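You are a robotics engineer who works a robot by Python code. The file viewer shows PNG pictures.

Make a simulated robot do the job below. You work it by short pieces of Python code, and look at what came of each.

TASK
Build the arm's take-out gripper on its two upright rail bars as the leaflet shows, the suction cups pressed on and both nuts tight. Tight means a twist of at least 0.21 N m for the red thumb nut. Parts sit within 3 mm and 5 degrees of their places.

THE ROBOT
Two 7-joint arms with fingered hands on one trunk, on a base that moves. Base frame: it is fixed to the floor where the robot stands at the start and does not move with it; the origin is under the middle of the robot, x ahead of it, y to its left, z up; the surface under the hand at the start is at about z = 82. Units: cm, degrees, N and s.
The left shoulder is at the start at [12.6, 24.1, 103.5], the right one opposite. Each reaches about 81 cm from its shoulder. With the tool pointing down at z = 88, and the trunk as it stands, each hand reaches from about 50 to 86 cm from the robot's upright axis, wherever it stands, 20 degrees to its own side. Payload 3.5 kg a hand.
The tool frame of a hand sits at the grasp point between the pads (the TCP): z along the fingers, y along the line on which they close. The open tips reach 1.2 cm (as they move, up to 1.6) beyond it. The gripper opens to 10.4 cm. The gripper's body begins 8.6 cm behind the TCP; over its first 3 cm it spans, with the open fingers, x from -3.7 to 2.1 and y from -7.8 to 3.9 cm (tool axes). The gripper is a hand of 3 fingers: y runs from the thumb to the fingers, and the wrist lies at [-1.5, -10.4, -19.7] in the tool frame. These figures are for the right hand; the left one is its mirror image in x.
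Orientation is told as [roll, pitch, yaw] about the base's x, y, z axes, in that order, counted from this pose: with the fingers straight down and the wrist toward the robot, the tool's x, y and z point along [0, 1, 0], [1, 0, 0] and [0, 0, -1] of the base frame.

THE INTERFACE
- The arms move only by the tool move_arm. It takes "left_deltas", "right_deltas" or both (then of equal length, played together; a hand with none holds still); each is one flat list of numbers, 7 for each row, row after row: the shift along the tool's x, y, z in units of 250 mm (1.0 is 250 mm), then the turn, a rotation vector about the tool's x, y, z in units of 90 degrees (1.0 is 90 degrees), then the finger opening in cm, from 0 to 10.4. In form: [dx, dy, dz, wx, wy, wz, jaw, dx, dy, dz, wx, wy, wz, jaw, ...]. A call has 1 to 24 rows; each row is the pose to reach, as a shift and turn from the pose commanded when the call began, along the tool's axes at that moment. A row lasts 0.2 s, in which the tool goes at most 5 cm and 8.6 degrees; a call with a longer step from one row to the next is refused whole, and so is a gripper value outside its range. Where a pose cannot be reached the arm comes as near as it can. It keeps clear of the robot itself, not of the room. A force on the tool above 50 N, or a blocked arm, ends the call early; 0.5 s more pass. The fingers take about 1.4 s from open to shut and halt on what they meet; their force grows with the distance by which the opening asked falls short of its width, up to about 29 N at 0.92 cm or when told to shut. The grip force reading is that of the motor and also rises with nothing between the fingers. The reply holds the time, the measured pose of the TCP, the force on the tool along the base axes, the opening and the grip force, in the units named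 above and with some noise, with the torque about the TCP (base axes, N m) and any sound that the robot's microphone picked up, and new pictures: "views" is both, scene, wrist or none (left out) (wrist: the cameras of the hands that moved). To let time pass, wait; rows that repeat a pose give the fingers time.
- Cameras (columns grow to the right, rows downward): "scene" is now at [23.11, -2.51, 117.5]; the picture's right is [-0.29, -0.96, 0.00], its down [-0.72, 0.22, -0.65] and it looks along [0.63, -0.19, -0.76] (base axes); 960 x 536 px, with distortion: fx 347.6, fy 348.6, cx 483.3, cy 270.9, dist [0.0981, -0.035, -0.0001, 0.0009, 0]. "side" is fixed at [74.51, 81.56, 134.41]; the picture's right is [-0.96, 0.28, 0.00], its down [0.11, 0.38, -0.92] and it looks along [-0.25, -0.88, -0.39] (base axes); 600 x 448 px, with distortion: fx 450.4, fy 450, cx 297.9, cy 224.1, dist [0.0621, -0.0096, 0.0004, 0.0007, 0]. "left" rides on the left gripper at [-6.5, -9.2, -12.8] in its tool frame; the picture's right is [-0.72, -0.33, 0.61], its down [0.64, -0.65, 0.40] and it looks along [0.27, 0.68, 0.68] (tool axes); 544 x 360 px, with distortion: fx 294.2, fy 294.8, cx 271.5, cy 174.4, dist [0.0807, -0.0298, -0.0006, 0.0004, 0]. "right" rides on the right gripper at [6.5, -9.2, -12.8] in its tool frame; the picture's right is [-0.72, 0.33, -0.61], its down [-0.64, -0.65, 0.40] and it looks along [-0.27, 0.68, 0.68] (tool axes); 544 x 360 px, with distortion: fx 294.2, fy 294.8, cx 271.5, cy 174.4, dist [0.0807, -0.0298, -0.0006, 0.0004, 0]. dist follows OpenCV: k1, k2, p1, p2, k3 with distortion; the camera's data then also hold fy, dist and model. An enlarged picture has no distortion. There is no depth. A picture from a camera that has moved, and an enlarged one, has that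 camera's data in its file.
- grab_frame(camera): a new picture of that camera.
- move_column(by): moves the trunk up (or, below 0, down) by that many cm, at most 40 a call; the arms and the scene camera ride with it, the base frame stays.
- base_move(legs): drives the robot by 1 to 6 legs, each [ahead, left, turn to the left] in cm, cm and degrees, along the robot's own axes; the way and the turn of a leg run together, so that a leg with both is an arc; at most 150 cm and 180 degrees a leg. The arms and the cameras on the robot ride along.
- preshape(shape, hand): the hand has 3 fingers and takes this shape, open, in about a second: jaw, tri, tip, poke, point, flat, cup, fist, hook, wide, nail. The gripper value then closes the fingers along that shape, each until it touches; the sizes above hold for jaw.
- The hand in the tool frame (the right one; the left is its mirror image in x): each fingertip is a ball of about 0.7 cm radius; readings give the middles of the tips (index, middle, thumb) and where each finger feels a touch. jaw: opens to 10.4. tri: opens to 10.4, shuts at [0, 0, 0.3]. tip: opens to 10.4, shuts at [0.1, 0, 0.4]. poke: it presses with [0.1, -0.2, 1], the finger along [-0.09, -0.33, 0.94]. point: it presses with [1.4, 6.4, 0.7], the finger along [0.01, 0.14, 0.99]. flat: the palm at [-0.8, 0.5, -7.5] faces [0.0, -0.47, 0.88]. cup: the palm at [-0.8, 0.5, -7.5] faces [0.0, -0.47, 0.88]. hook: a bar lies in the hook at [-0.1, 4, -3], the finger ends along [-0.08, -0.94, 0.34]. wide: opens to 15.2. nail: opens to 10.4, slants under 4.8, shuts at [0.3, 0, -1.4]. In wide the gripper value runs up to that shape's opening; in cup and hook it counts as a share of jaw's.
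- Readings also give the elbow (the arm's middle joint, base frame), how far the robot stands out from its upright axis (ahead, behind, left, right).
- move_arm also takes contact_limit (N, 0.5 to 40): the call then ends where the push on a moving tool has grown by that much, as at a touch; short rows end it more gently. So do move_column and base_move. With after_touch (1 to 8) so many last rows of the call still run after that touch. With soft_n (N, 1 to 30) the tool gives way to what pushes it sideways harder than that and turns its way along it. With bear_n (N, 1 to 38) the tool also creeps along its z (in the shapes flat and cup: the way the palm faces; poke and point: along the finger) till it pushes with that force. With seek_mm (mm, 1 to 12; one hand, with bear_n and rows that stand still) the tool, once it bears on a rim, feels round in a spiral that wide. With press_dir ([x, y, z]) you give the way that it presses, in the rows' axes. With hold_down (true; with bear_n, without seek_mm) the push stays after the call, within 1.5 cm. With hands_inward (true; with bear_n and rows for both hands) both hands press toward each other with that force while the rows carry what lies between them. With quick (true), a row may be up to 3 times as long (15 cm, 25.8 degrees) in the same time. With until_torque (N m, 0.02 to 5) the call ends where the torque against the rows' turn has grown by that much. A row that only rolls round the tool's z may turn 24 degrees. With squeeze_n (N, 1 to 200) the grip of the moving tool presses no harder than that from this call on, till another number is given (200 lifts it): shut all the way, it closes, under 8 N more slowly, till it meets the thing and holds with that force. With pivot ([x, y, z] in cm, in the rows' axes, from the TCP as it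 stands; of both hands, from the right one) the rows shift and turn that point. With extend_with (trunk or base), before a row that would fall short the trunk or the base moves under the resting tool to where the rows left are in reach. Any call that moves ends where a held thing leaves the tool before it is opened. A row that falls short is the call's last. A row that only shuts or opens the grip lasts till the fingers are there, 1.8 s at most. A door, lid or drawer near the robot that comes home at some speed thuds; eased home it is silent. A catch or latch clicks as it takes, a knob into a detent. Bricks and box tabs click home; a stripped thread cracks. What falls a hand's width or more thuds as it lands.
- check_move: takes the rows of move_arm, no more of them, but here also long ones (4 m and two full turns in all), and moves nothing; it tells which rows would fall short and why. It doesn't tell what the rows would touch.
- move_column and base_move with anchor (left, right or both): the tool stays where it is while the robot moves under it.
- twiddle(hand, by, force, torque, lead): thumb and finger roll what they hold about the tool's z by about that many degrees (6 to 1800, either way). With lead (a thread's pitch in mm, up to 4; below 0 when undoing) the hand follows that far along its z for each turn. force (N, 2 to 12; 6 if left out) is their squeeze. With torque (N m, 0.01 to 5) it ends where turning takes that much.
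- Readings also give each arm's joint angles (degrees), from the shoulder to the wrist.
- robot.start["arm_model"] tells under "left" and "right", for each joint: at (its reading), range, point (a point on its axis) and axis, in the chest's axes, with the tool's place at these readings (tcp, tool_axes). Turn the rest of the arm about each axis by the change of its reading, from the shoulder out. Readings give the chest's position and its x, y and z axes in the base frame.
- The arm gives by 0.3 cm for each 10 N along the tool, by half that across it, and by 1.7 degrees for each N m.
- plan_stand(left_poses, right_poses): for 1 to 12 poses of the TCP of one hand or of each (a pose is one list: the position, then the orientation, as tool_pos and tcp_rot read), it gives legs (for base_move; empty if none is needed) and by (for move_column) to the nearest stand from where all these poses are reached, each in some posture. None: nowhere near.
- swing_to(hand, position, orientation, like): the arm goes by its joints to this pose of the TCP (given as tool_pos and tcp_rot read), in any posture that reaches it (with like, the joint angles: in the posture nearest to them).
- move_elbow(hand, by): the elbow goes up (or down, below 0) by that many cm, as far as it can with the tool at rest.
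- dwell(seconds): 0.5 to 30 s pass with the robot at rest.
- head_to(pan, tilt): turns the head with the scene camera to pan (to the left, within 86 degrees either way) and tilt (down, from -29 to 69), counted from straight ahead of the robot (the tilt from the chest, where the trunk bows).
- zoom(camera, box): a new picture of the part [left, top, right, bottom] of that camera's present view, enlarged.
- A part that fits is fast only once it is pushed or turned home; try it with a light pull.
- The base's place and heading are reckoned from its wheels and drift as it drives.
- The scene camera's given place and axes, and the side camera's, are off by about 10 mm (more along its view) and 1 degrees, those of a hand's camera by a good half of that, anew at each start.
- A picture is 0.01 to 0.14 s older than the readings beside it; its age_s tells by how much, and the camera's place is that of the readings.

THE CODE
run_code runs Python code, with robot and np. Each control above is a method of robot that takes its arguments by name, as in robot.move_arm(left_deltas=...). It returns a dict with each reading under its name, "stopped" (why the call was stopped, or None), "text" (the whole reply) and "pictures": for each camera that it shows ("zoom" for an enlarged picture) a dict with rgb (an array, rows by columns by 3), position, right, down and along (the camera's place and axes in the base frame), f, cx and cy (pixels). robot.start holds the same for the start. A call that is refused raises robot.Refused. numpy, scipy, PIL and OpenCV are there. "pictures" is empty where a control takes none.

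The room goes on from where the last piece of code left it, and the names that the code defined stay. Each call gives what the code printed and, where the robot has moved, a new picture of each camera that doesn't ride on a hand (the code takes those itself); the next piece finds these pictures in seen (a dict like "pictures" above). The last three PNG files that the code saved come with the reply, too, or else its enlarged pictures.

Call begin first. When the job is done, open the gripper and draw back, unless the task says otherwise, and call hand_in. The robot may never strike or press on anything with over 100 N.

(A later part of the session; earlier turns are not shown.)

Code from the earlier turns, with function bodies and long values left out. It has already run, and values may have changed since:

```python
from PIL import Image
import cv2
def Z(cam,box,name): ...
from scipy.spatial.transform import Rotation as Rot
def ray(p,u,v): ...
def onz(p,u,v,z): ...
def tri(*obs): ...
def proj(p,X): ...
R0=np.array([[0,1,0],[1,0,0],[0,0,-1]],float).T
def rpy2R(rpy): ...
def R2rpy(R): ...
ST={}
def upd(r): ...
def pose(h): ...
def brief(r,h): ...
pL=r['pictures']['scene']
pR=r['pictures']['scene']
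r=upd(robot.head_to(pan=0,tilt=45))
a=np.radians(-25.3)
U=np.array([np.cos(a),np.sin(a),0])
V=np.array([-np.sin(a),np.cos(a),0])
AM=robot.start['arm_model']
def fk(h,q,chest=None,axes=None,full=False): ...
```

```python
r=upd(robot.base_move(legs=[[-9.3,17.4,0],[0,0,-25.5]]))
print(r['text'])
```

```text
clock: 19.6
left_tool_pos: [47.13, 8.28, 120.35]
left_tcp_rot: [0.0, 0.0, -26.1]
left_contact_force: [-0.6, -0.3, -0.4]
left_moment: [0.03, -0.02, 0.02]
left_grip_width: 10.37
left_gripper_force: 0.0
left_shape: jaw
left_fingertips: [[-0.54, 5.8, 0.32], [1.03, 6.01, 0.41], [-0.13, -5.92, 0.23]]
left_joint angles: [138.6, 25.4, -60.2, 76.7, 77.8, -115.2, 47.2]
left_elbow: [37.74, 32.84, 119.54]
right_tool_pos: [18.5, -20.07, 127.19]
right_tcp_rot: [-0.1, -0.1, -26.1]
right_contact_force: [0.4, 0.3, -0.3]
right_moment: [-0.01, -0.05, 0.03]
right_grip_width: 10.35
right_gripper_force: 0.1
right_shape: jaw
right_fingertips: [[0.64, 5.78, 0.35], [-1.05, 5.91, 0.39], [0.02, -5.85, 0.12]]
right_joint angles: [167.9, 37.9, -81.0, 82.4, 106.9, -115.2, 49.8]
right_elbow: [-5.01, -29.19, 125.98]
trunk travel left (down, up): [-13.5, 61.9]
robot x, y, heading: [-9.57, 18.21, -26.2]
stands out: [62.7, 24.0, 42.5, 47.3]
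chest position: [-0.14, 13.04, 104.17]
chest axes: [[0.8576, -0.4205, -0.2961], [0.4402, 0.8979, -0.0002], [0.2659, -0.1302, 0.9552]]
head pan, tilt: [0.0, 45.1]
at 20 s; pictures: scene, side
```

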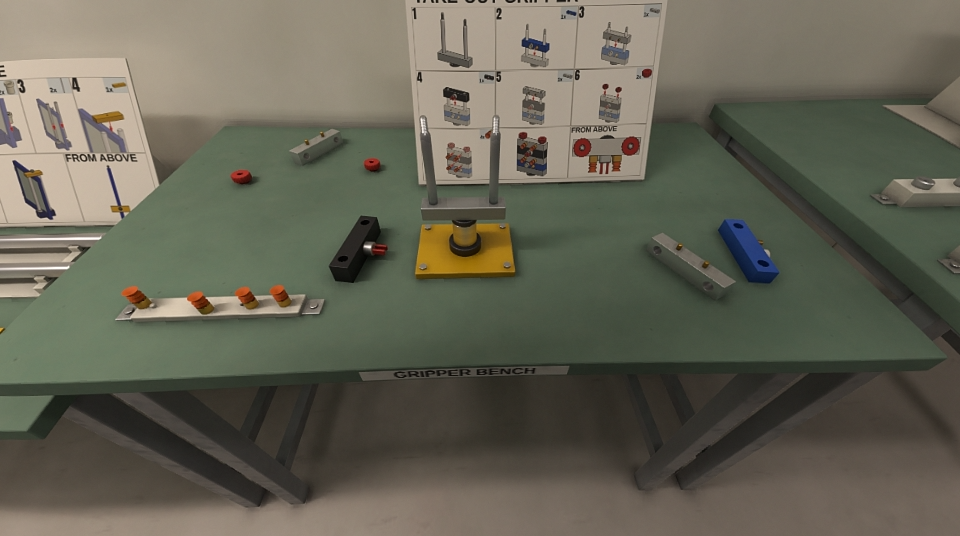

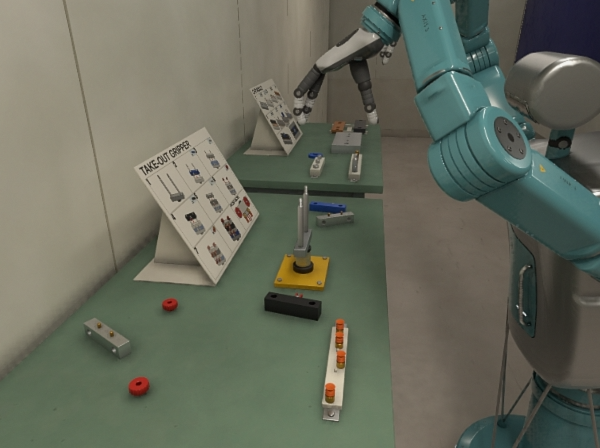

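```python
WA=np.radians(-26.2);WO=np.array([-9.57,18.21,0]);WR=Rot.from_euler('z',WA).as_matrix()
def b2w(p): return WR.T@(np.array(p,float)-WO)
def w2b(p): return WR@np.array(p,float)+WO
def pose(h): return b2w(ST[h+'_tool_pos']),WR.T@rpy2R(ST[h+'_tcp_rot'])
def RW(r=0,p=0,y=0): return rpy2R([r,p,y])
_skip=['clock','left_tool','left_tcp','left_contact','left_moment','left_grip','left_shape','left_fingertips','left_joint','left_elbow','right_tool','right_tcp','right_contact','right_moment','right_grip','right_shape','right_fingertips','right_joint','right_elbow','trunk travel','robot x','stands out','chest ','head pan']
def brief(r,h):
    P,R=pose(h)
    ex=[l for l in r['text'].split('\n') if not any(l.startswith(k) for k in _skip)]
    print(f"t={r['clock']} {h} P={P} rpy={R2rpy(R)} F={WR.T@np.array(r[h+'_contact_force'])} M={WR.T@np.array(r[h+'_moment'])} w={r[h+'_grip_width']} gf={r[h+'_gripper_force']} q={r[h+'_joint angles']} stop={r['stopped']}",'|',' ; '.join(ex))
JAW={'left':10.4,'right':10.4}
def row(P0,Rc,P,R,jaw):
    return list(Rc.T@(P-P0)/25)+list(Rot.from_matrix(Rc.T@R).as_rotvec()/(np.pi/2))+[float(jaw)]
def rows_to(h,P,R,jaw,step,astep,P0=None,Rc=None):
    if P0 is None: P0,Rc=pose(h)
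    rv=Rot.from_matrix(Rc.T@R).as_rotvec()
    n=int(max(1,np.ceil(np.linalg.norm(P-P0)/step),np.ceil(np.degrees(np.linalg.norm(rv))/astep)))
    return [row(P0,Rc,P0+(P-P0)*i/n,Rc@Rot.from_rotvec(rv*i/n).as_matrix(),jaw) for i in range(1,n+1)]
def flat(rows): return [float(x) for r in rows for x in r]
def send(h,rows,**kw):
    r=upd(robot.move_arm(**{h+'_deltas':flat(rows)},**kw)); JAW[h]=rows[-1][6]; return r
def goto(h,P=None,R=None,jaw=None,step=3,astep=7,quiet=False,fix=0,**kw):
    P0,Rc=pose(h)
    P=P0 if P is None else np.array(P,float);R=Rc if R is None else R;jaw=JAW[h] if jaw is None else jaw
    for it in range(6):
        rows=rows_to(h,P,R,jaw,step,astep)
        r=send(h,rows[:24],**kw)
        if r['stopped'] or len(rows)<=24: break
    for i in range(fix):
        if r['stopped']: break
        P1,R1=pose(h)
        if np.linalg.norm(P1-P)<0.04 and np.degrees(Rot.from_matrix(R1.T@R).magnitude())<0.25: break
        r=send(h,rows_to(h,P,R,jaw,step,astep),**kw)
    if not quiet: brief(r,h)
    return r
def rel(h,d=(0,0,0),rv=(0,0,0),jaw=None,step=1,astep=5,hold=0,quiet=False,**kw):
    # shift d (work frame, cm) and turn rv (work frame, deg) from the commanded pose
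    P0,Rc=pose(h);jaw=JAW[h] if jaw is None else jaw
    rows=rows_to(h,P0+np.array(d,float),Rot.from_rotvec(np.radians(rv)).as_matrix()@Rc,jaw,step,astep)
    rows+= [rows[-1]]*hold
    r=send(h,rows,**kw)
    if not quiet: brief(r,h)
    return r
def check(h,P,R,jaw=None):
    rows=rows_to(h,np.array(P,float),R,JAW[h] if jaw is None else jaw,8,15)
    r=robot.check_move(**{h+'_deltas':flat(rows)});print(r['text'])
CAL={c:np.zeros(6) for c in('scene','side','left','right')}
def conv(p,cam):
    q=dict(p);q['cam']=cam
    q['P0']=b2w(p['position']);M=WR.T@np.array([p['right'],p['down'],p['along']],float).T
    u,s,vt=np.linalg.svd(M);q['R0']=u@vt
    return recal(q)
def recal(q,c=None):
    c=CAL[q['cam']] if c is None else c
    R=q['R0']@Rot.from_rotvec(np.radians(c[3:])).as_matrix()
    q['position']=q['P0']+q['R0']@c[:3];q['right'],q['down'],q['along']=R.T
    return q
def grab(cam,name=None):
    p=conv(robot.grab_frame(camera=cam)['pictures'][cam],cam)
    if name: Image.fromarray(p['rgb']).save(name+'.png')
    return p
def Z(cam,box,name=None):
    p=conv(robot.zoom(camera=cam,box=[float(b) for b in box])['pictures']['zoom'],cam)
    if name: Image.fromarray(p['rgb']).save(name+'.png')
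    return p
print(pose('left'),pose('right'))
check('right',[52,-25,110],RW())
check('left',[55,20,110],RW())
grab('left','z1');grab('right','z2')
```

```text
(array([ 55.26,  16.12, 120.35]), array([[-0.,  1.,  0.],
       [ 1.,  0.,  0.],
       [ 0.,  0., -1.]])) (array([ 42.09, -21.95, 127.19]), array([[-0.,  1.,  0.],
       [ 1.,  0., -0.],
       [-0.,  0., -1.]]))
every row is in reach
right fingertips at the last pose, as now bent (base frame): [[31.5, -29.3, 109.7], [30.9, -30.8, 109.6], [20.8, -24.6, 109.8]]
every row is in reach
left fingertips at the last pose, as now bent (base frame): [[53.5, 8.8, 109.7], [54.3, 10.3, 109.6], [43.2, 14.5, 109.8]]
at 20 s; pictures: scene, side, z1.png, z2.png
```

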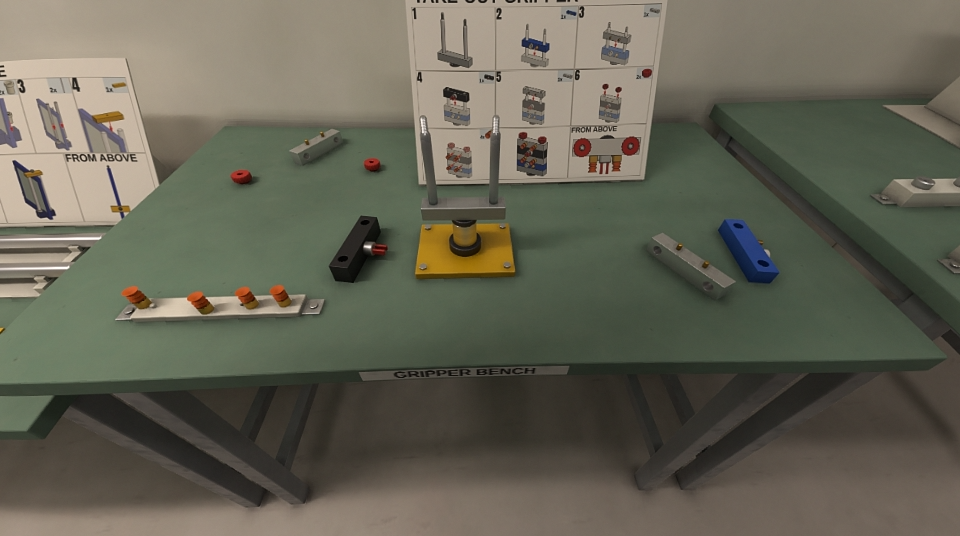

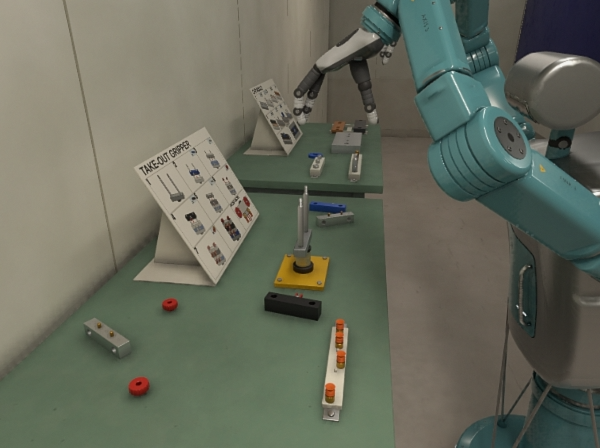

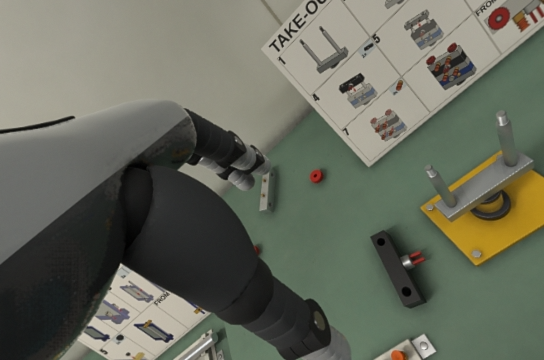

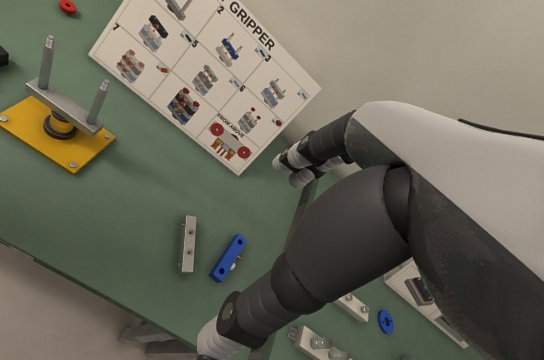

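```python
r=upd(robot.move_column(by=10));print(r['text'])
goto('right',[52,-25,114],RW())
goto('left',[55,25,114],RW())
r=upd(robot.head_to(pan=-8,tilt=35))
S1=grab('scene');D1=grab('side')
```

```text
clock: 21.4
left_tool_pos: [47.2, 8.21, 130.2]
left_tcp_rot: [0.0, 0.4, -26.1]
left_contact_force: [-0.4, -0.1, 0.3]
left_moment: [0.02, 0.05, 0.0]
left_grip_width: 10.37
left_gripper_force: 0.0
left_shape: jaw
left_fingertips: [[-0.54, 5.8, 0.32], [1.03, 6.01, 0.41], [-0.13, -5.92, 0.23]]
left_joint angles: [127.9, 19.5, -54.1, 66.4, 66.8, -115.2, 38.7]
left_elbow: [34.93, 31.35, 128.34]
right_tool_pos: [18.71, -20.26, 137.1]
right_tcp_rot: [0.1, 0.4, -26.2]
right_contact_force: [0.2, 0.3, -0.3]
right_moment: [0.05, 0.01, 0.03]
right_grip_width: 10.35
right_gripper_force: 0.1
right_shape: jaw
right_fingertips: [[0.64, 5.78, 0.35], [-1.05, 5.91, 0.39], [0.02, -5.85, 0.12]]
right_joint angles: [155.2, 34.9, -77.0, 76.7, 99.8, -115.5, 45.8]
right_elbow: [-5.71, -27.76, 135.38]
trunk travel left (down, up): [-23.5, 51.9]
robot x, y, heading: [-9.56, 18.2, -26.2]
stands out: [62.9, 24.0, 39.7, 46.2]
chest position: [-3.43, 14.64, 113.86]
chest axes: [[0.8817, -0.4328, -0.1881], [0.4406, 0.8977, 0.0], [0.1689, -0.0829, 0.9821]]
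head pan, tilt: [0.0, 45.1]
t=23.6 right P=[ 52.11 -24.91 114.16] rpy=[-0.1 -0.3 -0.1] F=[-0.4   0.36 -0.3 ] M=[-0.04 -0.02 -0.02] w=10.35 gf=0.1 q=[128.2, 54.4, -85.0, 108.8, 83.6, -89.1, 54.2] stop=None | right joints allow a turn about the tool's z of: [120.0, -120.0]
t=25.4 left P=[ 55.01  25.35 113.88] rpy=[ 0.  -0.1 -0. ] F=[-0.45 -0.67  0.2 ] M=[0.01 0.03 0.02] w=10.37 gf=0.1 q=[113.9, 50.6, -68.5, 101.7, 75.8, -95.6, 47.5] stop=None | left joints allow a turn about the tool's z of: [110.0, -120.0]
at 26 s; pictures: scene, side
```

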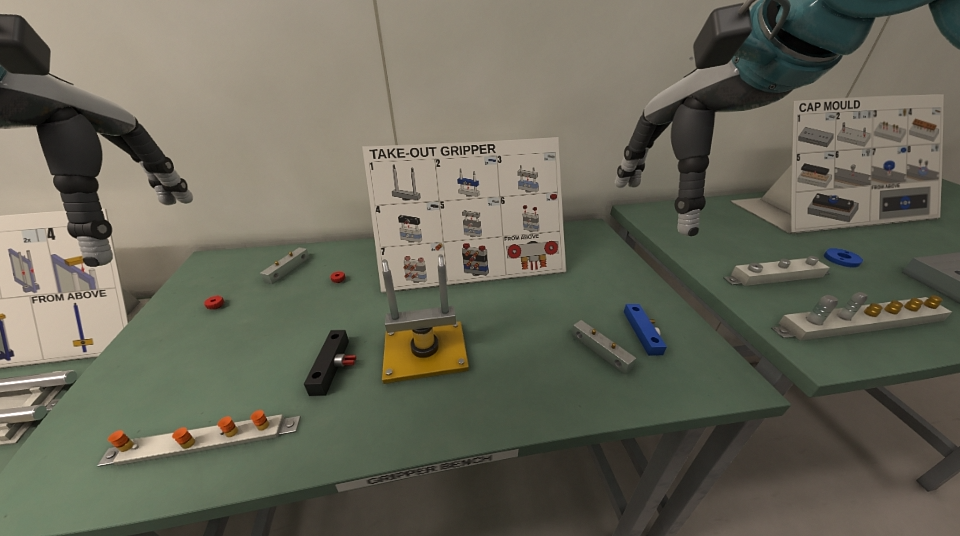

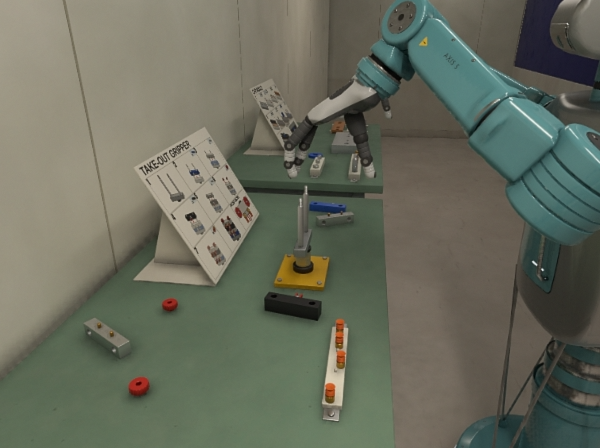

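```python
cs=[((363,147),(132,166)),((558,138),(205,127)),((565,271),(259,215)),((381,291),(215,285))]
LC=[]
for a_,b_ in cs:
    X,e=tri((S1,*a_),(D1,*b_));print(X,e);LC.append(X)
LC=np.array(LC)
ex=(LC[1]-LC[0]+LC[2]-LC[3])/2;ey=(LC[3]-LC[0]+LC[2]-LC[1])/2
LW,LH=np.linalg.norm(ex),np.linalg.norm(ey);ex/=LW;ey-=ex*(ey@ex);ey/=np.linalg.norm(ey);L0=LC.mean(0);print(LW,LH,ex,ey,L0)
def projN(p,X):
    d=np.asarray(X,float)-p['position']
    z=d@p['along'];x=d@p['right']/z;y=d@p['down']/z
    if p.get('dist') is not None:
        k1,k2,p1,p2,k3=p['dist'];r2=x*x+y*y;f=1+k1*r2+k2*r2*r2+k3*r2**3
        x,y=x*f+2*p1*x*y+p2*(r2+2*x*x),y*f+p1*(r2+2*y*y)+2*p2*x*y
    return np.stack([p['cx']+p['f']*x,p['cy']+p.get('fy',p['f'])*y],-1)
def rectify(p,O,e1,e2,w,h,s):
    gx,gy=np.meshgrid((np.arange(int(w*s))-(int(w*s)-1)/2)/s,(np.arange(int(h*s))-(int(h*s)-1)/2)/s)
    uv=projN(p,np.asarray(O)+gx[...,None]*np.asarray(e1)+gy[...,None]*np.asarray(e2)).astype(np.float32)
    return cv2.remap(p['rgb'],uv[...,0],uv[...,1],cv2.INTER_CUBIC),uv
def zoom_on(cam,pts,name=None,margin=0,full=None):
    f=full or grab(cam);H,Wd=f['rgb'].shape[:2]
    uv=projN(f,np.array(pts,float));lo=uv.min(0)-margin;hi=uv.max(0)+margin
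    lo=np.clip(lo,0,[Wd-20,H-20]);hi=np.clip(hi,lo+19,[Wd-1,H-1])
    return Z(cam,[lo[0],lo[1],hi[0],hi[1]],name)
REF=zoom_on('scene',LC,margin=6)
im,uv=rectify(REF,L0,ex,ey,LW+2,LH+2,22);Image.fromarray(im).save('z1.png')
p=zoom_on('right',LC,'z2',margin=6);print(p['rgb'].shape,p['f'])
im,uv=rectify(p,L0,ex,ey,LW+2,LH+2,22);Image.fromarray(im).save('z3.png')
```

```text
[ 96.2   12.18 109.29] [0.04 0.04]
[ 96.48 -29.12 109.46] [0.17 0.17]
[ 81.9  -29.48  83.66] [0.6 0.6]
[81.1  11.74 83.17] [0.47 0.47]
41.26620385885999 29.907881001134275 [ 0.01 -1.    0.01] [-0.5  -0.01 -0.87] [88.92 -8.67 96.4 ]
(358, 544, 3) 500.6
at 26 s; pictures: z1.png, z2.png, z3.png
```

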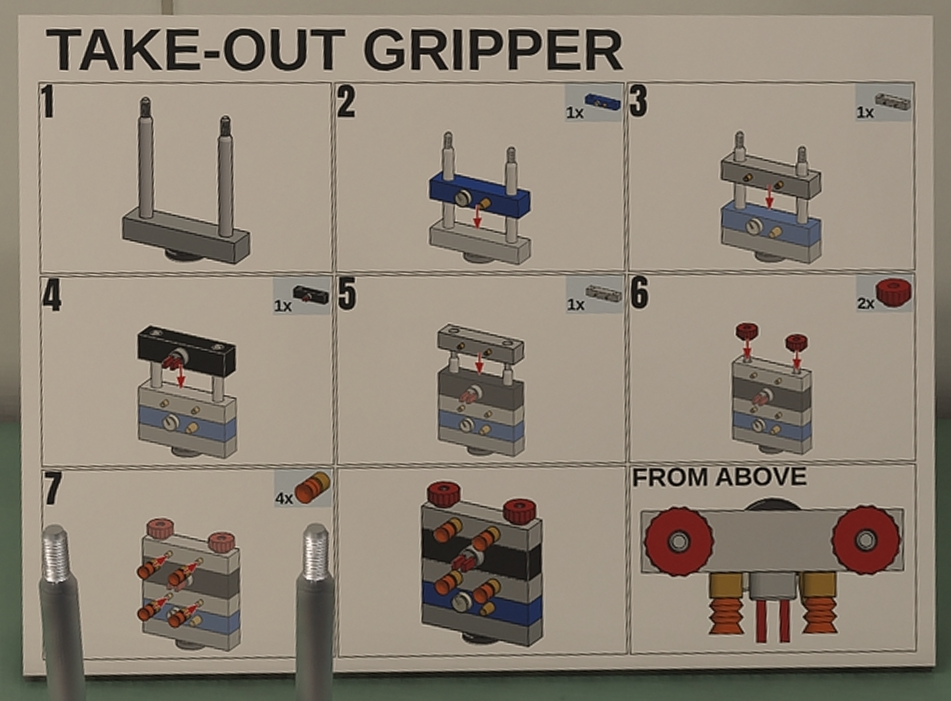

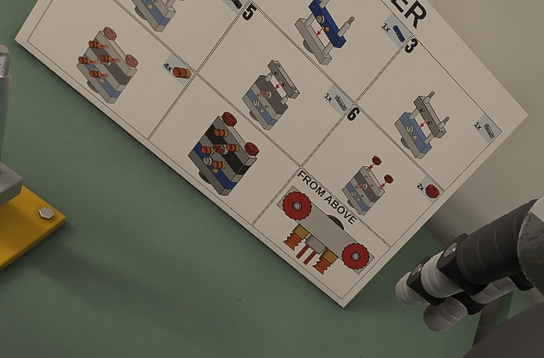

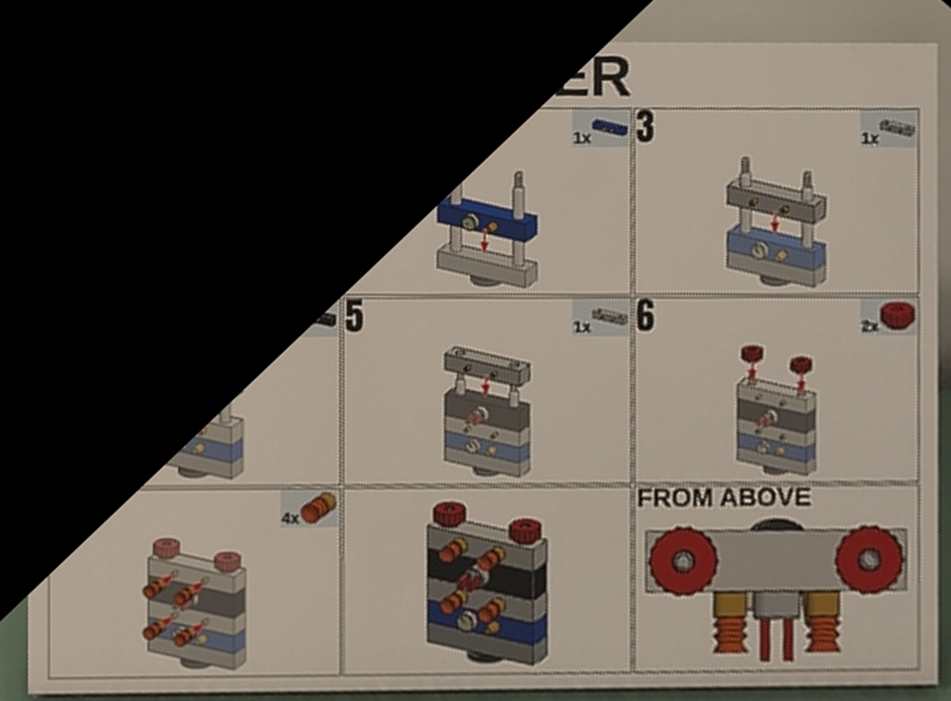

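```python
VIEWS=[];FIX=[]
FIXP=np.array([[62+dx,2+dy,z] for dx in(-3,3) for dy in(-6,6) for z in(90,104)])
def collect(cam):
    f=grab(cam);VIEWS.append(zoom_on(cam,LC,margin=4,full=f))
    uv=projN(f,FIXP);H,Wd=f['rgb'].shape[:2]
    if ((uv>0)&(uv<[Wd,H])).all(1).sum()>=5: FIX.append(zoom_on(cam,FIXP,full=f))
for ps in [(55,-15,112,0,-15,0),(62,-15,112,0,-25,-20),(66,-22,104,0,-30,10),(60,-25,100,0,-30,35),(68,-24,98,0,-10,30),(55,-25,108,25,-15,10),(55,-15,113,-25,-15,0),(60,-12,114,0,-40,-10),(50,-22,104,0,-20,10)]:
    r=goto('right',ps[:3],RW(*ps[3:]));
    if r['stopped']: break
    upd(robot.dwell(seconds=0.5));collect('right')
goto('right',[52,-28,110],RW())
print(len(VIEWS),len(FIX))
```

```text
t=27.7 right P=[ 54.81 -15.09 111.98] rpy=[ -0.2 -14.8   0.1] F=[-0.59 -0.62 -0.6 ] M=[-0.   -0.04 -0.01] w=10.38 gf=0.0 q=[124.7, 42.6, -89.2, 117.3, 63.5, -83.6, 76.0] stop=None | right joints allow a turn about the tool's z of: [140.0, -200.0]
t=29.5 right P=[ 62.25 -14.94 112.09] rpy=[  0.5 -25.2 -20.4] F=[-0.54  0.18 -0.2 ] M=[ 0.02 -0.   -0.01] w=10.38 gf=0.0 q=[122.8, 28.5, -96.0, 103.5, 48.0, -93.7, 92.2] stop=None | right joints allow a turn about the tool's z of: [110.0, -160.0]
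t=31.6 right P=[ 66.09 -22.21 104.07] rpy=[ -0.6 -29.9  10.3] F=[ 0.49  0.13 -0.4 ] M=[0.03 0.01 0.01] w=10.38 gf=0.1 q=[114.4, 54.0, -103.0, 107.5, 35.8, -45.2, 71.4] stop=None | right joints allow a turn about the tool's z of: [140.0, -20.0]
t=33.5 right P=[ 59.89 -24.81 100.2 ] rpy=[ -0.1 -29.9  34.9] F=[-0.45  0.   -0.1 ] M=[ 0.04  0.03 -0.03] w=10.38 gf=0.0 q=[126.0, 66.3, -126.1, 108.2, 76.0, -8.8, 20.9] stop=None | right joints allow a turn about the tool's z of: [0.0, 0.0]
t=35.1 right P=[ 67.95 -24.02  97.97] rpy=[  0.3 -10.   30.1] F=[-0.27  0.09 -0.5 ] M=[ 0.02 -0.02  0.01] w=10.38 gf=0.0 q=[118.4, 43.4, -116.9, 77.2, 107.6, -32.2, -1.8] stop=None | right joints allow a turn about the tool's z of: [0.0, -50.0]
t=37.2 right P=[ 54.86 -24.93 108.15] rpy=[ 24.8 -14.8   9.9] F=[-0.   -0.45 -0.2 ] M=[-0.    0.03 -0.03] w=10.38 gf=0.1 q=[135.8, 71.7, -117.3, 113.2, 94.0, -35.6, 38.8] stop=None | right joints allow a turn about the tool's z of: [180.0, -170.0]
t=39.7 right P=[ 55.23 -14.95 113.  ] rpy=[-24.9 -15.1  -0.1] F=[ 0.68  0.67 -0.3 ] M=[-0.   -0.01 -0.03] w=10.38 gf=0.0 q=[147.8, 20.8, -117.7, 109.2, 73.4, -84.0, 78.3] stop=None | right joints allow a turn about the tool's z of: [110.0, -150.0]
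t=41.6 right P=[ 59.87 -11.9  113.84] rpy=[  0.4 -40.1 -10.4] F=[-0.4  -0.09 -0.3 ] M=[-0.01  0.02  0.02] w=10.38 gf=0.1 q=[142.4, 23.9, -120.7, 117.7, 41.8, -81.6, 113.5] stop=None | right joints allow a turn about the tool's z of: [90.0, -70.0]
t=43.8 right P=[ 50.28 -21.66 104.15] rpy=[  0.2 -19.7  10.3] F=[0.45 0.67 0.3 ] M=[-0.01  0.02 -0.03] w=10.38 gf=0.0 q=[142.3, 64.0, -124.4, 138.2, 48.1, -57.5, 79.9] stop=None | right joints allow a turn about the tool's z of: [100.0, -40.0]
t=45.5 right P=[ 51.84 -28.29 110.07] rpy=[0.  0.  0.2] F=[-0.09  0.18  0.  ] M=[ 0.04 -0.03 -0.01] w=10.38 gf=0.0 q=[147.0, 59.5, -117.5, 113.7, 86.8, -70.5, 53.4] stop=None | right joints allow a turn about the tool's z of: [140.0, -140.0]
9 2
at 45 s; pictures: scene, side, 076_zoom.png, 080_zoom.png, 081_zoom.png
```

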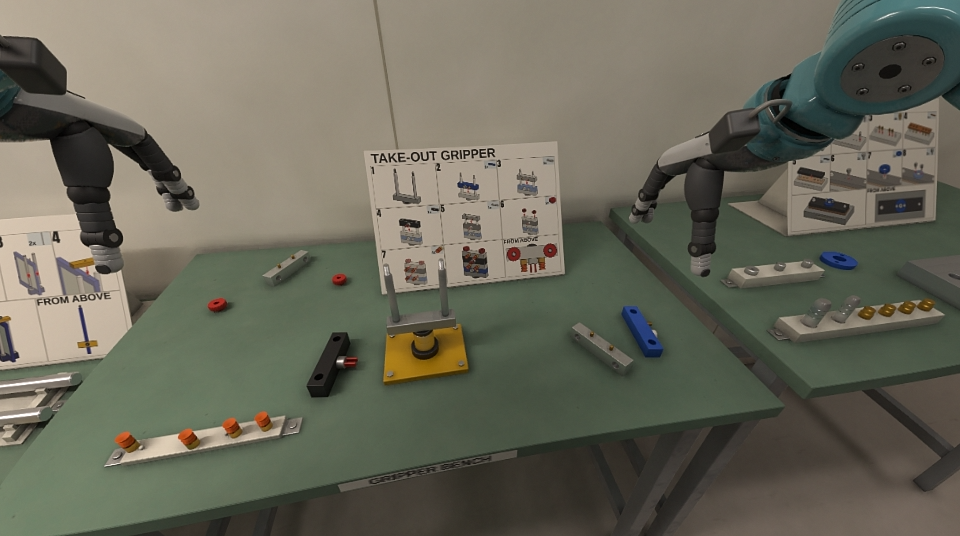

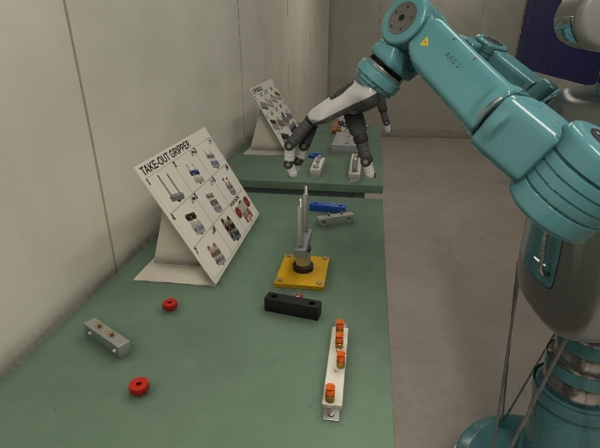

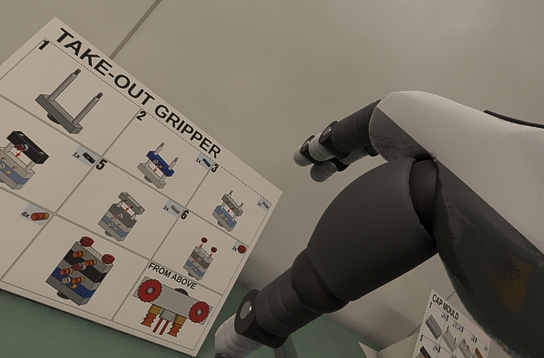

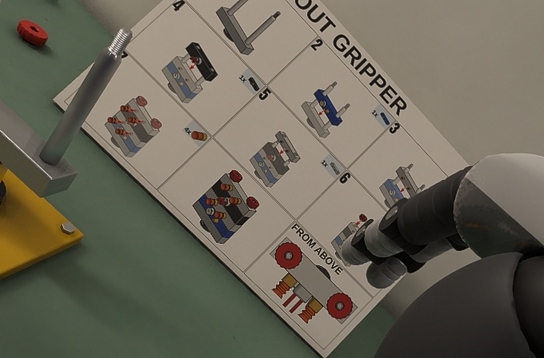

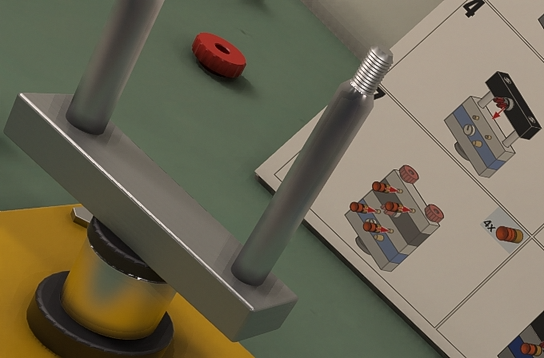

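```python
for ps in [(55,15,113,0,-15,-20),(62,20,112,0,-25,-35),(68,22,102,0,-30,-30),(72,24,99,0,-10,-45),(58,14,114,25,-15,-10),(55,15,114,-25,-15,-20),(60,5,115,0,-20,0),(62,0,116,0,-40,15),(50,18,108,0,-20,-10)]:
    r=goto('left',ps[:3],RW(*ps[3:]));
    if r['stopped']: break
    upd(robot.dwell(seconds=0.5));collect('left')
goto('left',[54,28,112],RW())
for pan,tilt in [(-8,35),(20,45),(-35,45),(0,55),(-8,10),(25,15)]:
    upd(robot.head_to(pan=pan,tilt=tilt));upd(robot.dwell(seconds=0.5));collect('scene')
upd(robot.head_to(pan=0,tilt=45))
collect('side')
print(len(VIEWS),len(FIX))
Image.fromarray(VIEWS[-1]['rgb']).save('z1.png')
```

```text
t=46.7 left P=[ 54.89  15.16 113.21] rpy=[ -0.1 -15.1 -20.2] F=[-1.16  0.54 -0.4 ] M=[0.   0.01 0.  ] w=10.37 gf=0.1 q=[104.7, 48.7, -65.0, 114.9, 67.6, -77.7, 45.7] stop=None | left joints allow a turn about the tool's z of: [180.0, -160.0]
t=48.2 left P=[ 62.01  19.85 111.95] rpy=[  0.3 -24.9 -35.3] F=[-0.49 -0.13  0.2 ] M=[0.01 0.   0.  ] w=10.37 gf=0.0 q=[93.9, 54.2, -60.6, 98.8, 80.5, -53.3, 9.4] stop=None | left joints allow a turn about the tool's z of: [100.0, -180.0]
t=49.9 left P=[ 68.03  22.06 102.23] rpy=[  0.  -29.7 -30. ] F=[ 0.18  0.31 -0.5 ] M=[0.04 0.04 0.01] w=10.37 gf=0.1 q=[83.3, 52.9, -65.3, 90.9, 72.2, -34.4, 8.1] stop=None | left joints allow a turn about the tool's z of: [0.0, -170.0]
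t=51.8 left P=[71.81 23.66 98.98] rpy=[  0.1 -10.4 -45. ] F=[-0.49 -0.35 -0.7 ] M=[-0.02 -0.01  0.01] w=10.37 gf=0.1 q=[93.7, 31.3, -65.1, 45.5, 98.5, -61.8, -38.6] stop=None | left joints allow a turn about the tool's z of: [10.0, -120.0]
t=54.5 left P=[ 57.98  14.38 113.8 ] rpy=[ 25.1 -15.1  -9.8] F=[-0.04  0.09 -0.4 ] M=[ 0.01 -0.03  0.  ] w=10.37 gf=0.0 q=[115.9, 30.2, -81.7, 107.5, 50.2, -99.3, 53.5] stop=None | left joints allow a turn about the tool's z of: [130.0, -120.0]
t=57.1 left P=[ 55.33  14.88 114.18] rpy=[-25.2 -14.9 -20. ] F=[-0.4  -0.09 -0.1 ] M=[-0.02  0.01 -0.01] w=10.37 gf=0.1 q=[96.2, 54.4, -58.5, 106.3, 87.7, -61.2, 38.2] stop=None | left joints allow a turn about the tool's z of: [110.0, -160.0]
t=59.2 left P=[ 59.88   4.98 115.04] rpy=[  0.  -20.1  -0.1] F=[-0.58  0.05 -0.5 ] M=[ 0.   -0.01 -0.02] w=10.37 gf=0.0 q=[113.4, 22.2, -76.9, 99.6, 49.7, -90.7, 72.2] stop=None | left joints allow a turn about the tool's z of: [130.0, -100.0]
t=60.9 left P=[ 62.24  -0.04 115.86] rpy=[  0.3 -40.1  15.2] F=[-1.08 -0.53 -0.1 ] M=[ 0.01 -0.03  0.03] w=10.37 gf=0.0 q=[114.9, 5.3, -89.1, 92.0, 27.7, -102.3, 90.9] stop=None | left joints allow a turn about the tool's z of: [160.0, -70.0]
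t=63.4 left P=[ 49.85  18.03 108.22] rpy=[ -0.  -20.2  -9.9] F=[-0.58  0.27  0.1 ] M=[ 0.02 -0.   -0.01] w=10.37 gf=0.0 q=[106.6, 60.6, -77.4, 136.9, 52.8, -77.6, 69.3] stop=None | left joints allow a turn about the tool's z of: [230.0, -100.0]
t=65.0 left P=[ 53.98  28.03 111.99] rpy=[-0.1  0.1 -0.4] F=[ 0.8  -0.27  0.1 ] M=[ 0.02 -0.   -0.02] w=10.37 gf=0.1 q=[116.0, 58.4, -76.9, 106.1, 78.5, -87.9, 46.3] stop=None | left joints allow a turn about the tool's z of: [110.0, -130.0]
25 14
at 78 s; pictures: scene, side, z1.png
```

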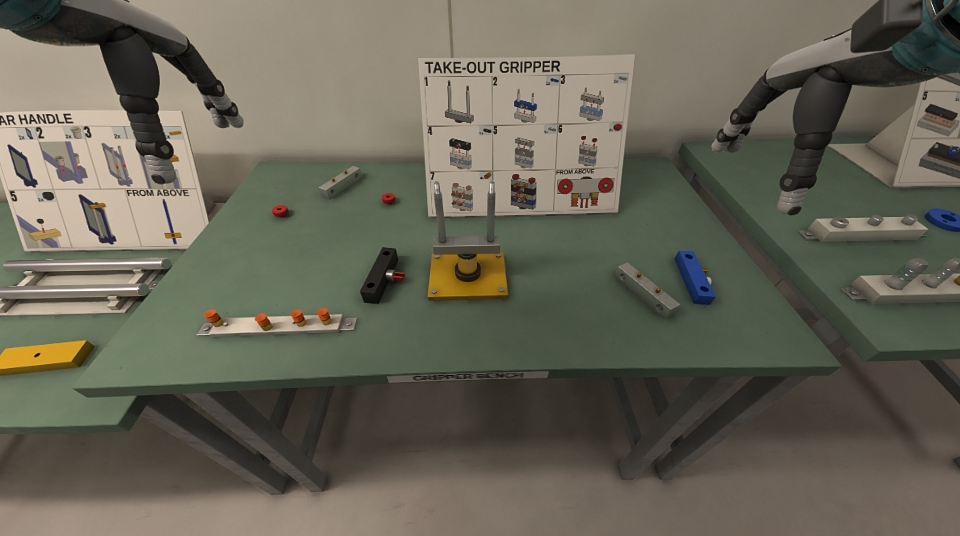

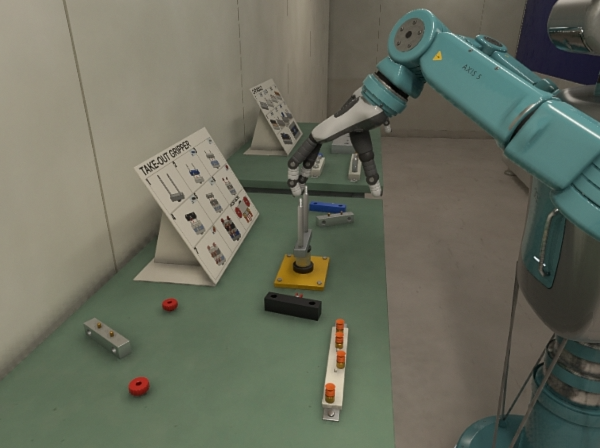

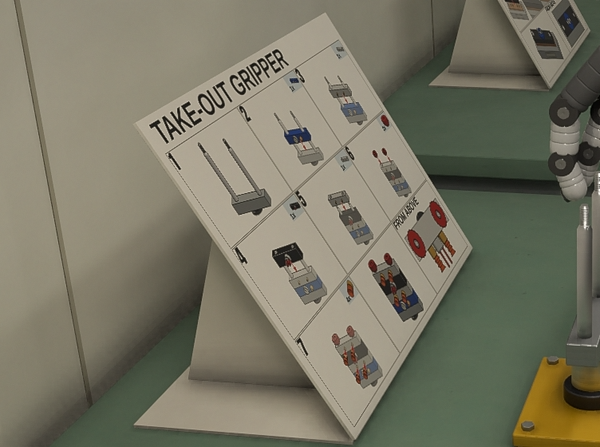

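```python
from scipy.optimize import least_squares
SC=18
def gray(im): return cv2.GaussianBlur(cv2.cvtColor(im,cv2.COLOR_RGB2GRAY).astype(np.float32),(0,0),1.2)
refim,refuv=rectify(REF,L0,ex,ey,LW+8,LH+8,SC);g0=gray(refim)
mask=np.zeros(g0.shape,np.uint8);m=int(4*SC+20);mask[m:-m,m:-m]=255
for rr in [(62,6,103),(62,-2,103)]: pass
mask[int((4+LH*0.72)*SC):,:int((4+2.8+1)*SC)]=0;mask[int((4+LH*0.72)*SC):,int((4+11)*SC):int((4+16.5)*SC)]=0
fp=cv2.goodFeaturesToTrack(g0,150,0.03,18,mask=mask,blockSize=9)[:,0].astype(int)
def match(p,hw=18,sr=50):
    im,uv=rectify(p,L0,ex,ey,LW+8,LH+8,SC);g=gray(im);H,Wd=p['rgb'].shape[:2]
    valid=(uv[...,0]>1)&(uv[...,0]<Wd-2)&(uv[...,1]>1)&(uv[...,1]<H-2)
    out=[]
    for i,(x,y) in enumerate(fp):
        T=g0[y-hw:y+hw+1,x-hw:x+hw+1];x0,y0=x-hw-sr,y-hw-sr
        Sg=g[y0:y+hw+sr+1,x0:x+hw+sr+1]
        c=cv2.matchTemplate(Sg,T,cv2.TM_CCOEFF_NORMED);_,mx,_,(a,b)=cv2.minMaxLoc(c)
        if mx<0.85 or a in(0,2*sr) or b in(0,2*sr): continue
        da=0.5*(c[b,a-1]-c[b,a+1])/(c[b,a-1]-2*c[b,a]+c[b,a+1]);db=0.5*(c[b-1,a]-c[b+1,a])/(c[b-1,a]-2*c[b,a]+c[b+1,a])
        X,Y=x0+hw+a+da,y0+hw+b+db
        if not valid[int(Y)-hw:int(Y)+hw,int(X)-hw:int(X)+hw].all(): continue
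        u=[cv2.getRectSubPix(uv[...,k].copy(),(1,1),(float(X),float(Y)))[0,0] for k in(0,1)]
        out.append([i,X,Y,*u])
    out=np.array(out)
    if len(out)<8: return None
    Hm,inl=cv2.findHomography(fp[out[:,0].astype(int)].astype(float),out[:,1:3],cv2.RANSAC,1.0)
    return out[inl[:,0]>0]
MT=[match(p) for p in VIEWS]
print(len(fp),[(p['cam'],None if m is None else len(m)) for p,m in zip(VIEWS,MT)])
ruv=refuv[fp[:,1],fp[:,0]].astype(float)
cams=['scene','side','left','right']
def campose(p,c,n):
    R=p['R0']@Rot.from_rotvec(np.radians(c[3:]+n[3:])).as_matrix();return p['P0']+p['R0']@(c[:3]+n[:3]),R
nrm=np.cross(ex,ey)
use=[(p,m) for p,m in zip(VIEWS,MT) if m is not None and len(m)>=12]
def leafpts(x):
    C=dict(zip(cams,x[:24].reshape(4,6)));pl=x[24:27];N=x[27:].reshape(-1,6)
    o,R=campose(REF,C['scene'],N[0]);d=np.c_[(ruv[:,0]-REF['cx'])/REF['f'],(ruv[:,1]-REF['cy'])/REF['f'],np.ones(len(ruv))]@R.T
    n=nrm+pl[0]*ex+pl[1]*ey;X=o+d*(((L0+pl[2]*nrm-o)@n)/(d@n))[:,None]
    return C,N,X
def res(x):
    C,N,X=leafpts(x);out=[]
    for k,(p,m) in enumerate(use):
        o,R=campose(p,C[p['cam']],N[k+1]);d=(X[m[:,0].astype(int)]-o)@R
        out.append(((d[:,:2]/d[:,2:]*p['f']+[p['cx'],p['cy']])-m[:,3:5]).ravel()/0.4)
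    out.append((N/[.04,.04,.04,.08,.08,.08]).ravel());out.append((x[:24].reshape(4,6)/[1,1,1,1,1,1]).ravel())
    return np.concatenate(out)
sol=least_squares(res,np.zeros(27+6*(len(use)+1)),loss='soft_l1')
C,N,LX=leafpts(sol.x);print(C,sol.x[24:27]);print(np.std(res(sol.x)));np.set_printoptions(precision=3);print(N);np.set_printoptions(precision=2)
cov=np.linalg.inv(sol.jac.T@sol.jac);print(np.sqrt(np.diag(cov))[:24].reshape(4,6))
```

```text
150 [('right', 131), ('right', 109), ('right', 126), ('right', 105), ('right', 86), ('right', 126), ('right', 101), ('right', 133), ('right', 122), ('left', 141), ('left', 141), ('left', 129), ('left', 83), ('left', 50), ('left', 128), ('left', 132), ('left', 81), ('left', 114), ('scene', 150), ('scene', 148), ('scene', 150), ('scene', 106), ('scene', 150), ('scene', 149), ('side', 150)]
{'scene': array([-0.32, -0.1 ,  0.21, -0.62,  0.74,  0.33]), 'side': array([-0.64, -0.32,  1.52, -0.21,  0.01, -0.  ]), 'left': array([-0.28, -0.16,  0.17, -0.08, -0.37, -0.4 ]), 'right': array([ 0.36, -0.28, -0.39, -0.59,  0.31,  0.15])} [-0.02  0.01  0.77]
0.23823872640629196
[[-0.01  -0.009 -0.011  0.002  0.003 -0.001]
 [-0.022 -0.012  0.062  0.009 -0.013 -0.016]
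 [ 0.001 -0.035 -0.043  0.05  -0.068 -0.014]
 [-0.062 -0.023  0.     0.057 -0.183 -0.011]
 [ 0.001  0.003  0.023 -0.022  0.033  0.094]
 [ 0.026  0.022 -0.009 -0.033 -0.009  0.083]
 [ 0.005 -0.002 -0.18   0.033  0.122 -0.03 ]
 [ 0.034  0.007 -0.014 -0.028  0.095 -0.06 ]
 [ 0.061  0.008  0.005 -0.003  0.075 -0.015]
 [-0.07   0.027  0.049 -0.064 -0.111  0.014]
 [-0.007  0.05  -0.044 -0.114 -0.06  -0.018]
 [ 0.074 -0.043  0.051 -0.039  0.095  0.026]
 [-0.034 -0.033  0.018  0.069 -0.009  0.002]
 [ 0.098  0.097  0.016 -0.054  0.145  0.066]
 [-0.002 -0.01  -0.036  0.077  0.015 -0.006]
 [-0.018 -0.034 -0.018  0.036 -0.131 -0.021]
 [ 0.04  -0.006  0.168  0.024 -0.041 -0.003]
 [-0.018 -0.002 -0.028 -0.013  0.036  0.036]
 [-0.063  0.044 -0.006 -0.006 -0.02  -0.117]
 [-0.003 -0.003 -0.002  0.002 -0.001 -0.001]
 [ 0.006  0.01   0.01  -0.006  0.019 -0.009]
 [ 0.    -0.007  0.004  0.024  0.001  0.004]
 [-0.001 -0.01   0.013  0.01   0.024 -0.014]
 [-0.001 -0.001 -0.01  -0.009 -0.024  0.017]
 [ 0.008  0.025 -0.004 -0.028 -0.018  0.006]
 [-0.001 -0.     0.001 -0.001  0.    -0.   ]]
[[0.05 0.05 0.06 0.06 0.05 0.06]
 [0.13 0.12 0.12 0.1  0.1  0.1 ]
 [0.06 0.06 0.05 0.06 0.07 0.06]
 [0.06 0.06 0.05 0.06 0.07 0.06]]
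at 78 s; pictures: none, as the robot has not moved
```

```python
for c in cams: CAL[c]=C[c].copy()
for p in VIEWS+FIX: recal(p)
LXW=LX.copy()
from PIL import ImageDraw
def look(cam,X,half,name=None,full=None):
    f=full or grab(cam);H,Wd=f['rgb'].shape[:2];X=np.array(X,float)
    c=projN(f,X);s=np.abs(projN(f,X+f['down']*half)-c).max()
    s=max(s,H/12.5);sx=s*Wd/H
    s=min(s,H/2-1);sx=min(sx,Wd/2-1)
    cx_=np.clip(c[0],sx,Wd-1-sx);cy_=np.clip(c[1],s,H-1-s)
    return Z(cam,[cx_-sx,cy_-s,cx_+sx,cy_+s],name)
a1=look('scene',[62,2,96],9,'z1');a2=look('side',[62,2,96],9,'z2')
print(len(FIX),[p['cam'] for p in FIX])
ims=[p['rgb'][:358,:544] for p in FIX if p['cam'] in('left','right')]
print(len(ims))
while len(ims)<6: ims.append(ims[0]*0)
Image.fromarray(np.vstack([np.hstack(ims[:3]),np.hstack(ims[3:6])])).save('z3.png')
```

```text
14 ['right', 'right', 'left', 'left', 'left', 'left', 'left', 'scene', 'scene', 'scene', 'scene', 'scene', 'scene', 'side']
7
at 78 s; pictures: z1.png, z2.png, z3.png
```

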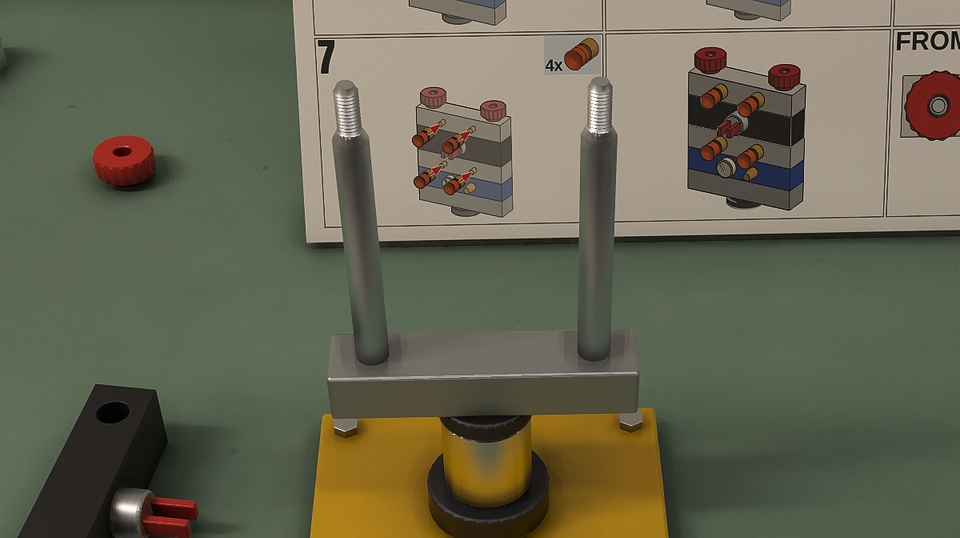

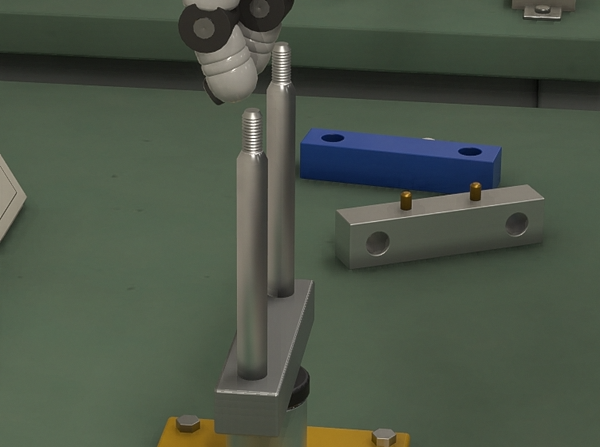

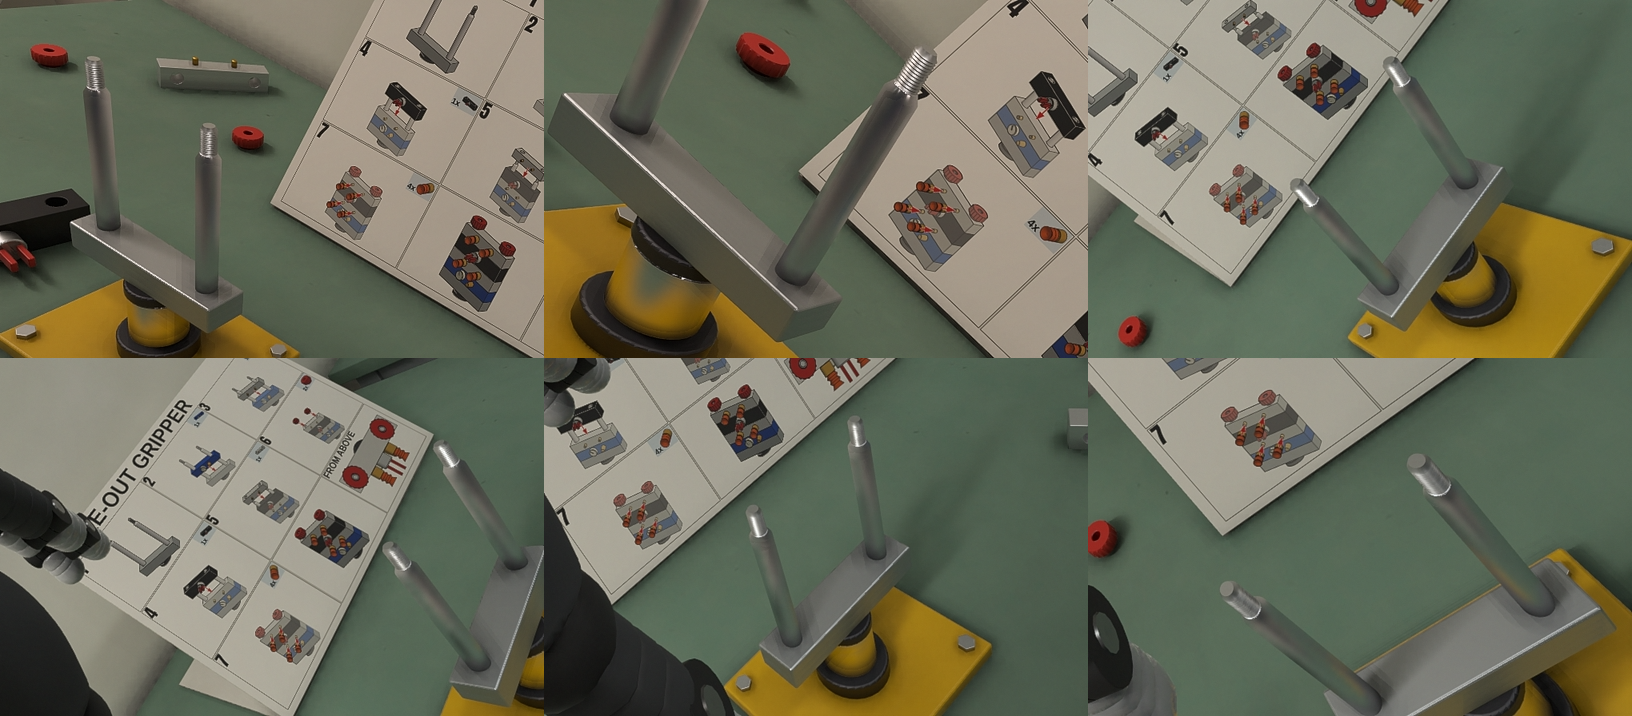

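```python
F=FIX
RL,e=tri((a1,344.5,85),(a2,252,111),(F[0],93.5,59),(F[2],1296-1088,184),(F[3],389,546-358),(F[4],753-544,510-358),(F[5],1226-1088,588-358));print('RL',RL,e)
RR,e=tri((a1,600,82),(a2,282,45),(F[0],208.5,126),(F[1],926-544,52),(F[2],1390-1088,62),(F[3],441,445-358),(F[4],854-544,420-358),(F[5],1416-1088,461-358));print('RR',RR,e)
print(np.linalg.norm(RL-RR))
print('foot top front L',tri((a1,329,379),(a2,278,396),(F[0],71,221)))
print('foot top front R',tri((a1,638,372),(a2,314,281),(F[0],208,310),(F[1],799-544,314)))
print('foot top back L',tri((a1,332,336),(a2,217,390)))
print('foot bottom front L',tri((a1,333,417),(a2,278,437)))
print('rail base',tri((a1,373,355),(a2,252,373)),tri((a1,593,351),(a2,281,292)))
print('shoulder',tri((a1,349,137),(a2,252,160)),tri((a1,599,134),(a2,282,92)))
b1=look('scene',[59,-33,84],7,'z1');b2=look('side',[59,-33,84],7,'z2');b3=look('right',[59,-33,84],7,'z3')
```

```text
RL [ 63.27   6.02 102.07] [0.07 0.09 0.06 0.06 0.11 0.17 0.05]
RR [ 63.43  -1.97 102.09] [0.05 0.07 0.05 0.15 0.06 0.14 0.15 0.05]
7.995447394096259
foot top front L (array([62.03,  7.48, 90.99]), array([0.01, 0.07, 0.06]))
foot top front R (array([62.28, -3.61, 91.05]), array([0.05, 0.08, 0.04, 0.13]))
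foot top back L (array([64.38,  7.57, 91.03]), array([0.01, 0.01]))
foot bottom front L (array([61.98,  7.5 , 89.18]), array([0.02, 0.02]))
rail base (array([63.26,  5.98, 91.09]), array([0.02, 0.02])) (array([63.39, -1.97, 91.1 ]), array([0., 0.]))
shoulder (array([ 63.29,   6.05, 100.21]), array([0.02, 0.02])) (array([ 63.44,  -1.98, 100.17]), array([0.05, 0.05]))
at 78 s; pictures: z1.png, z2.png, z3.png
```

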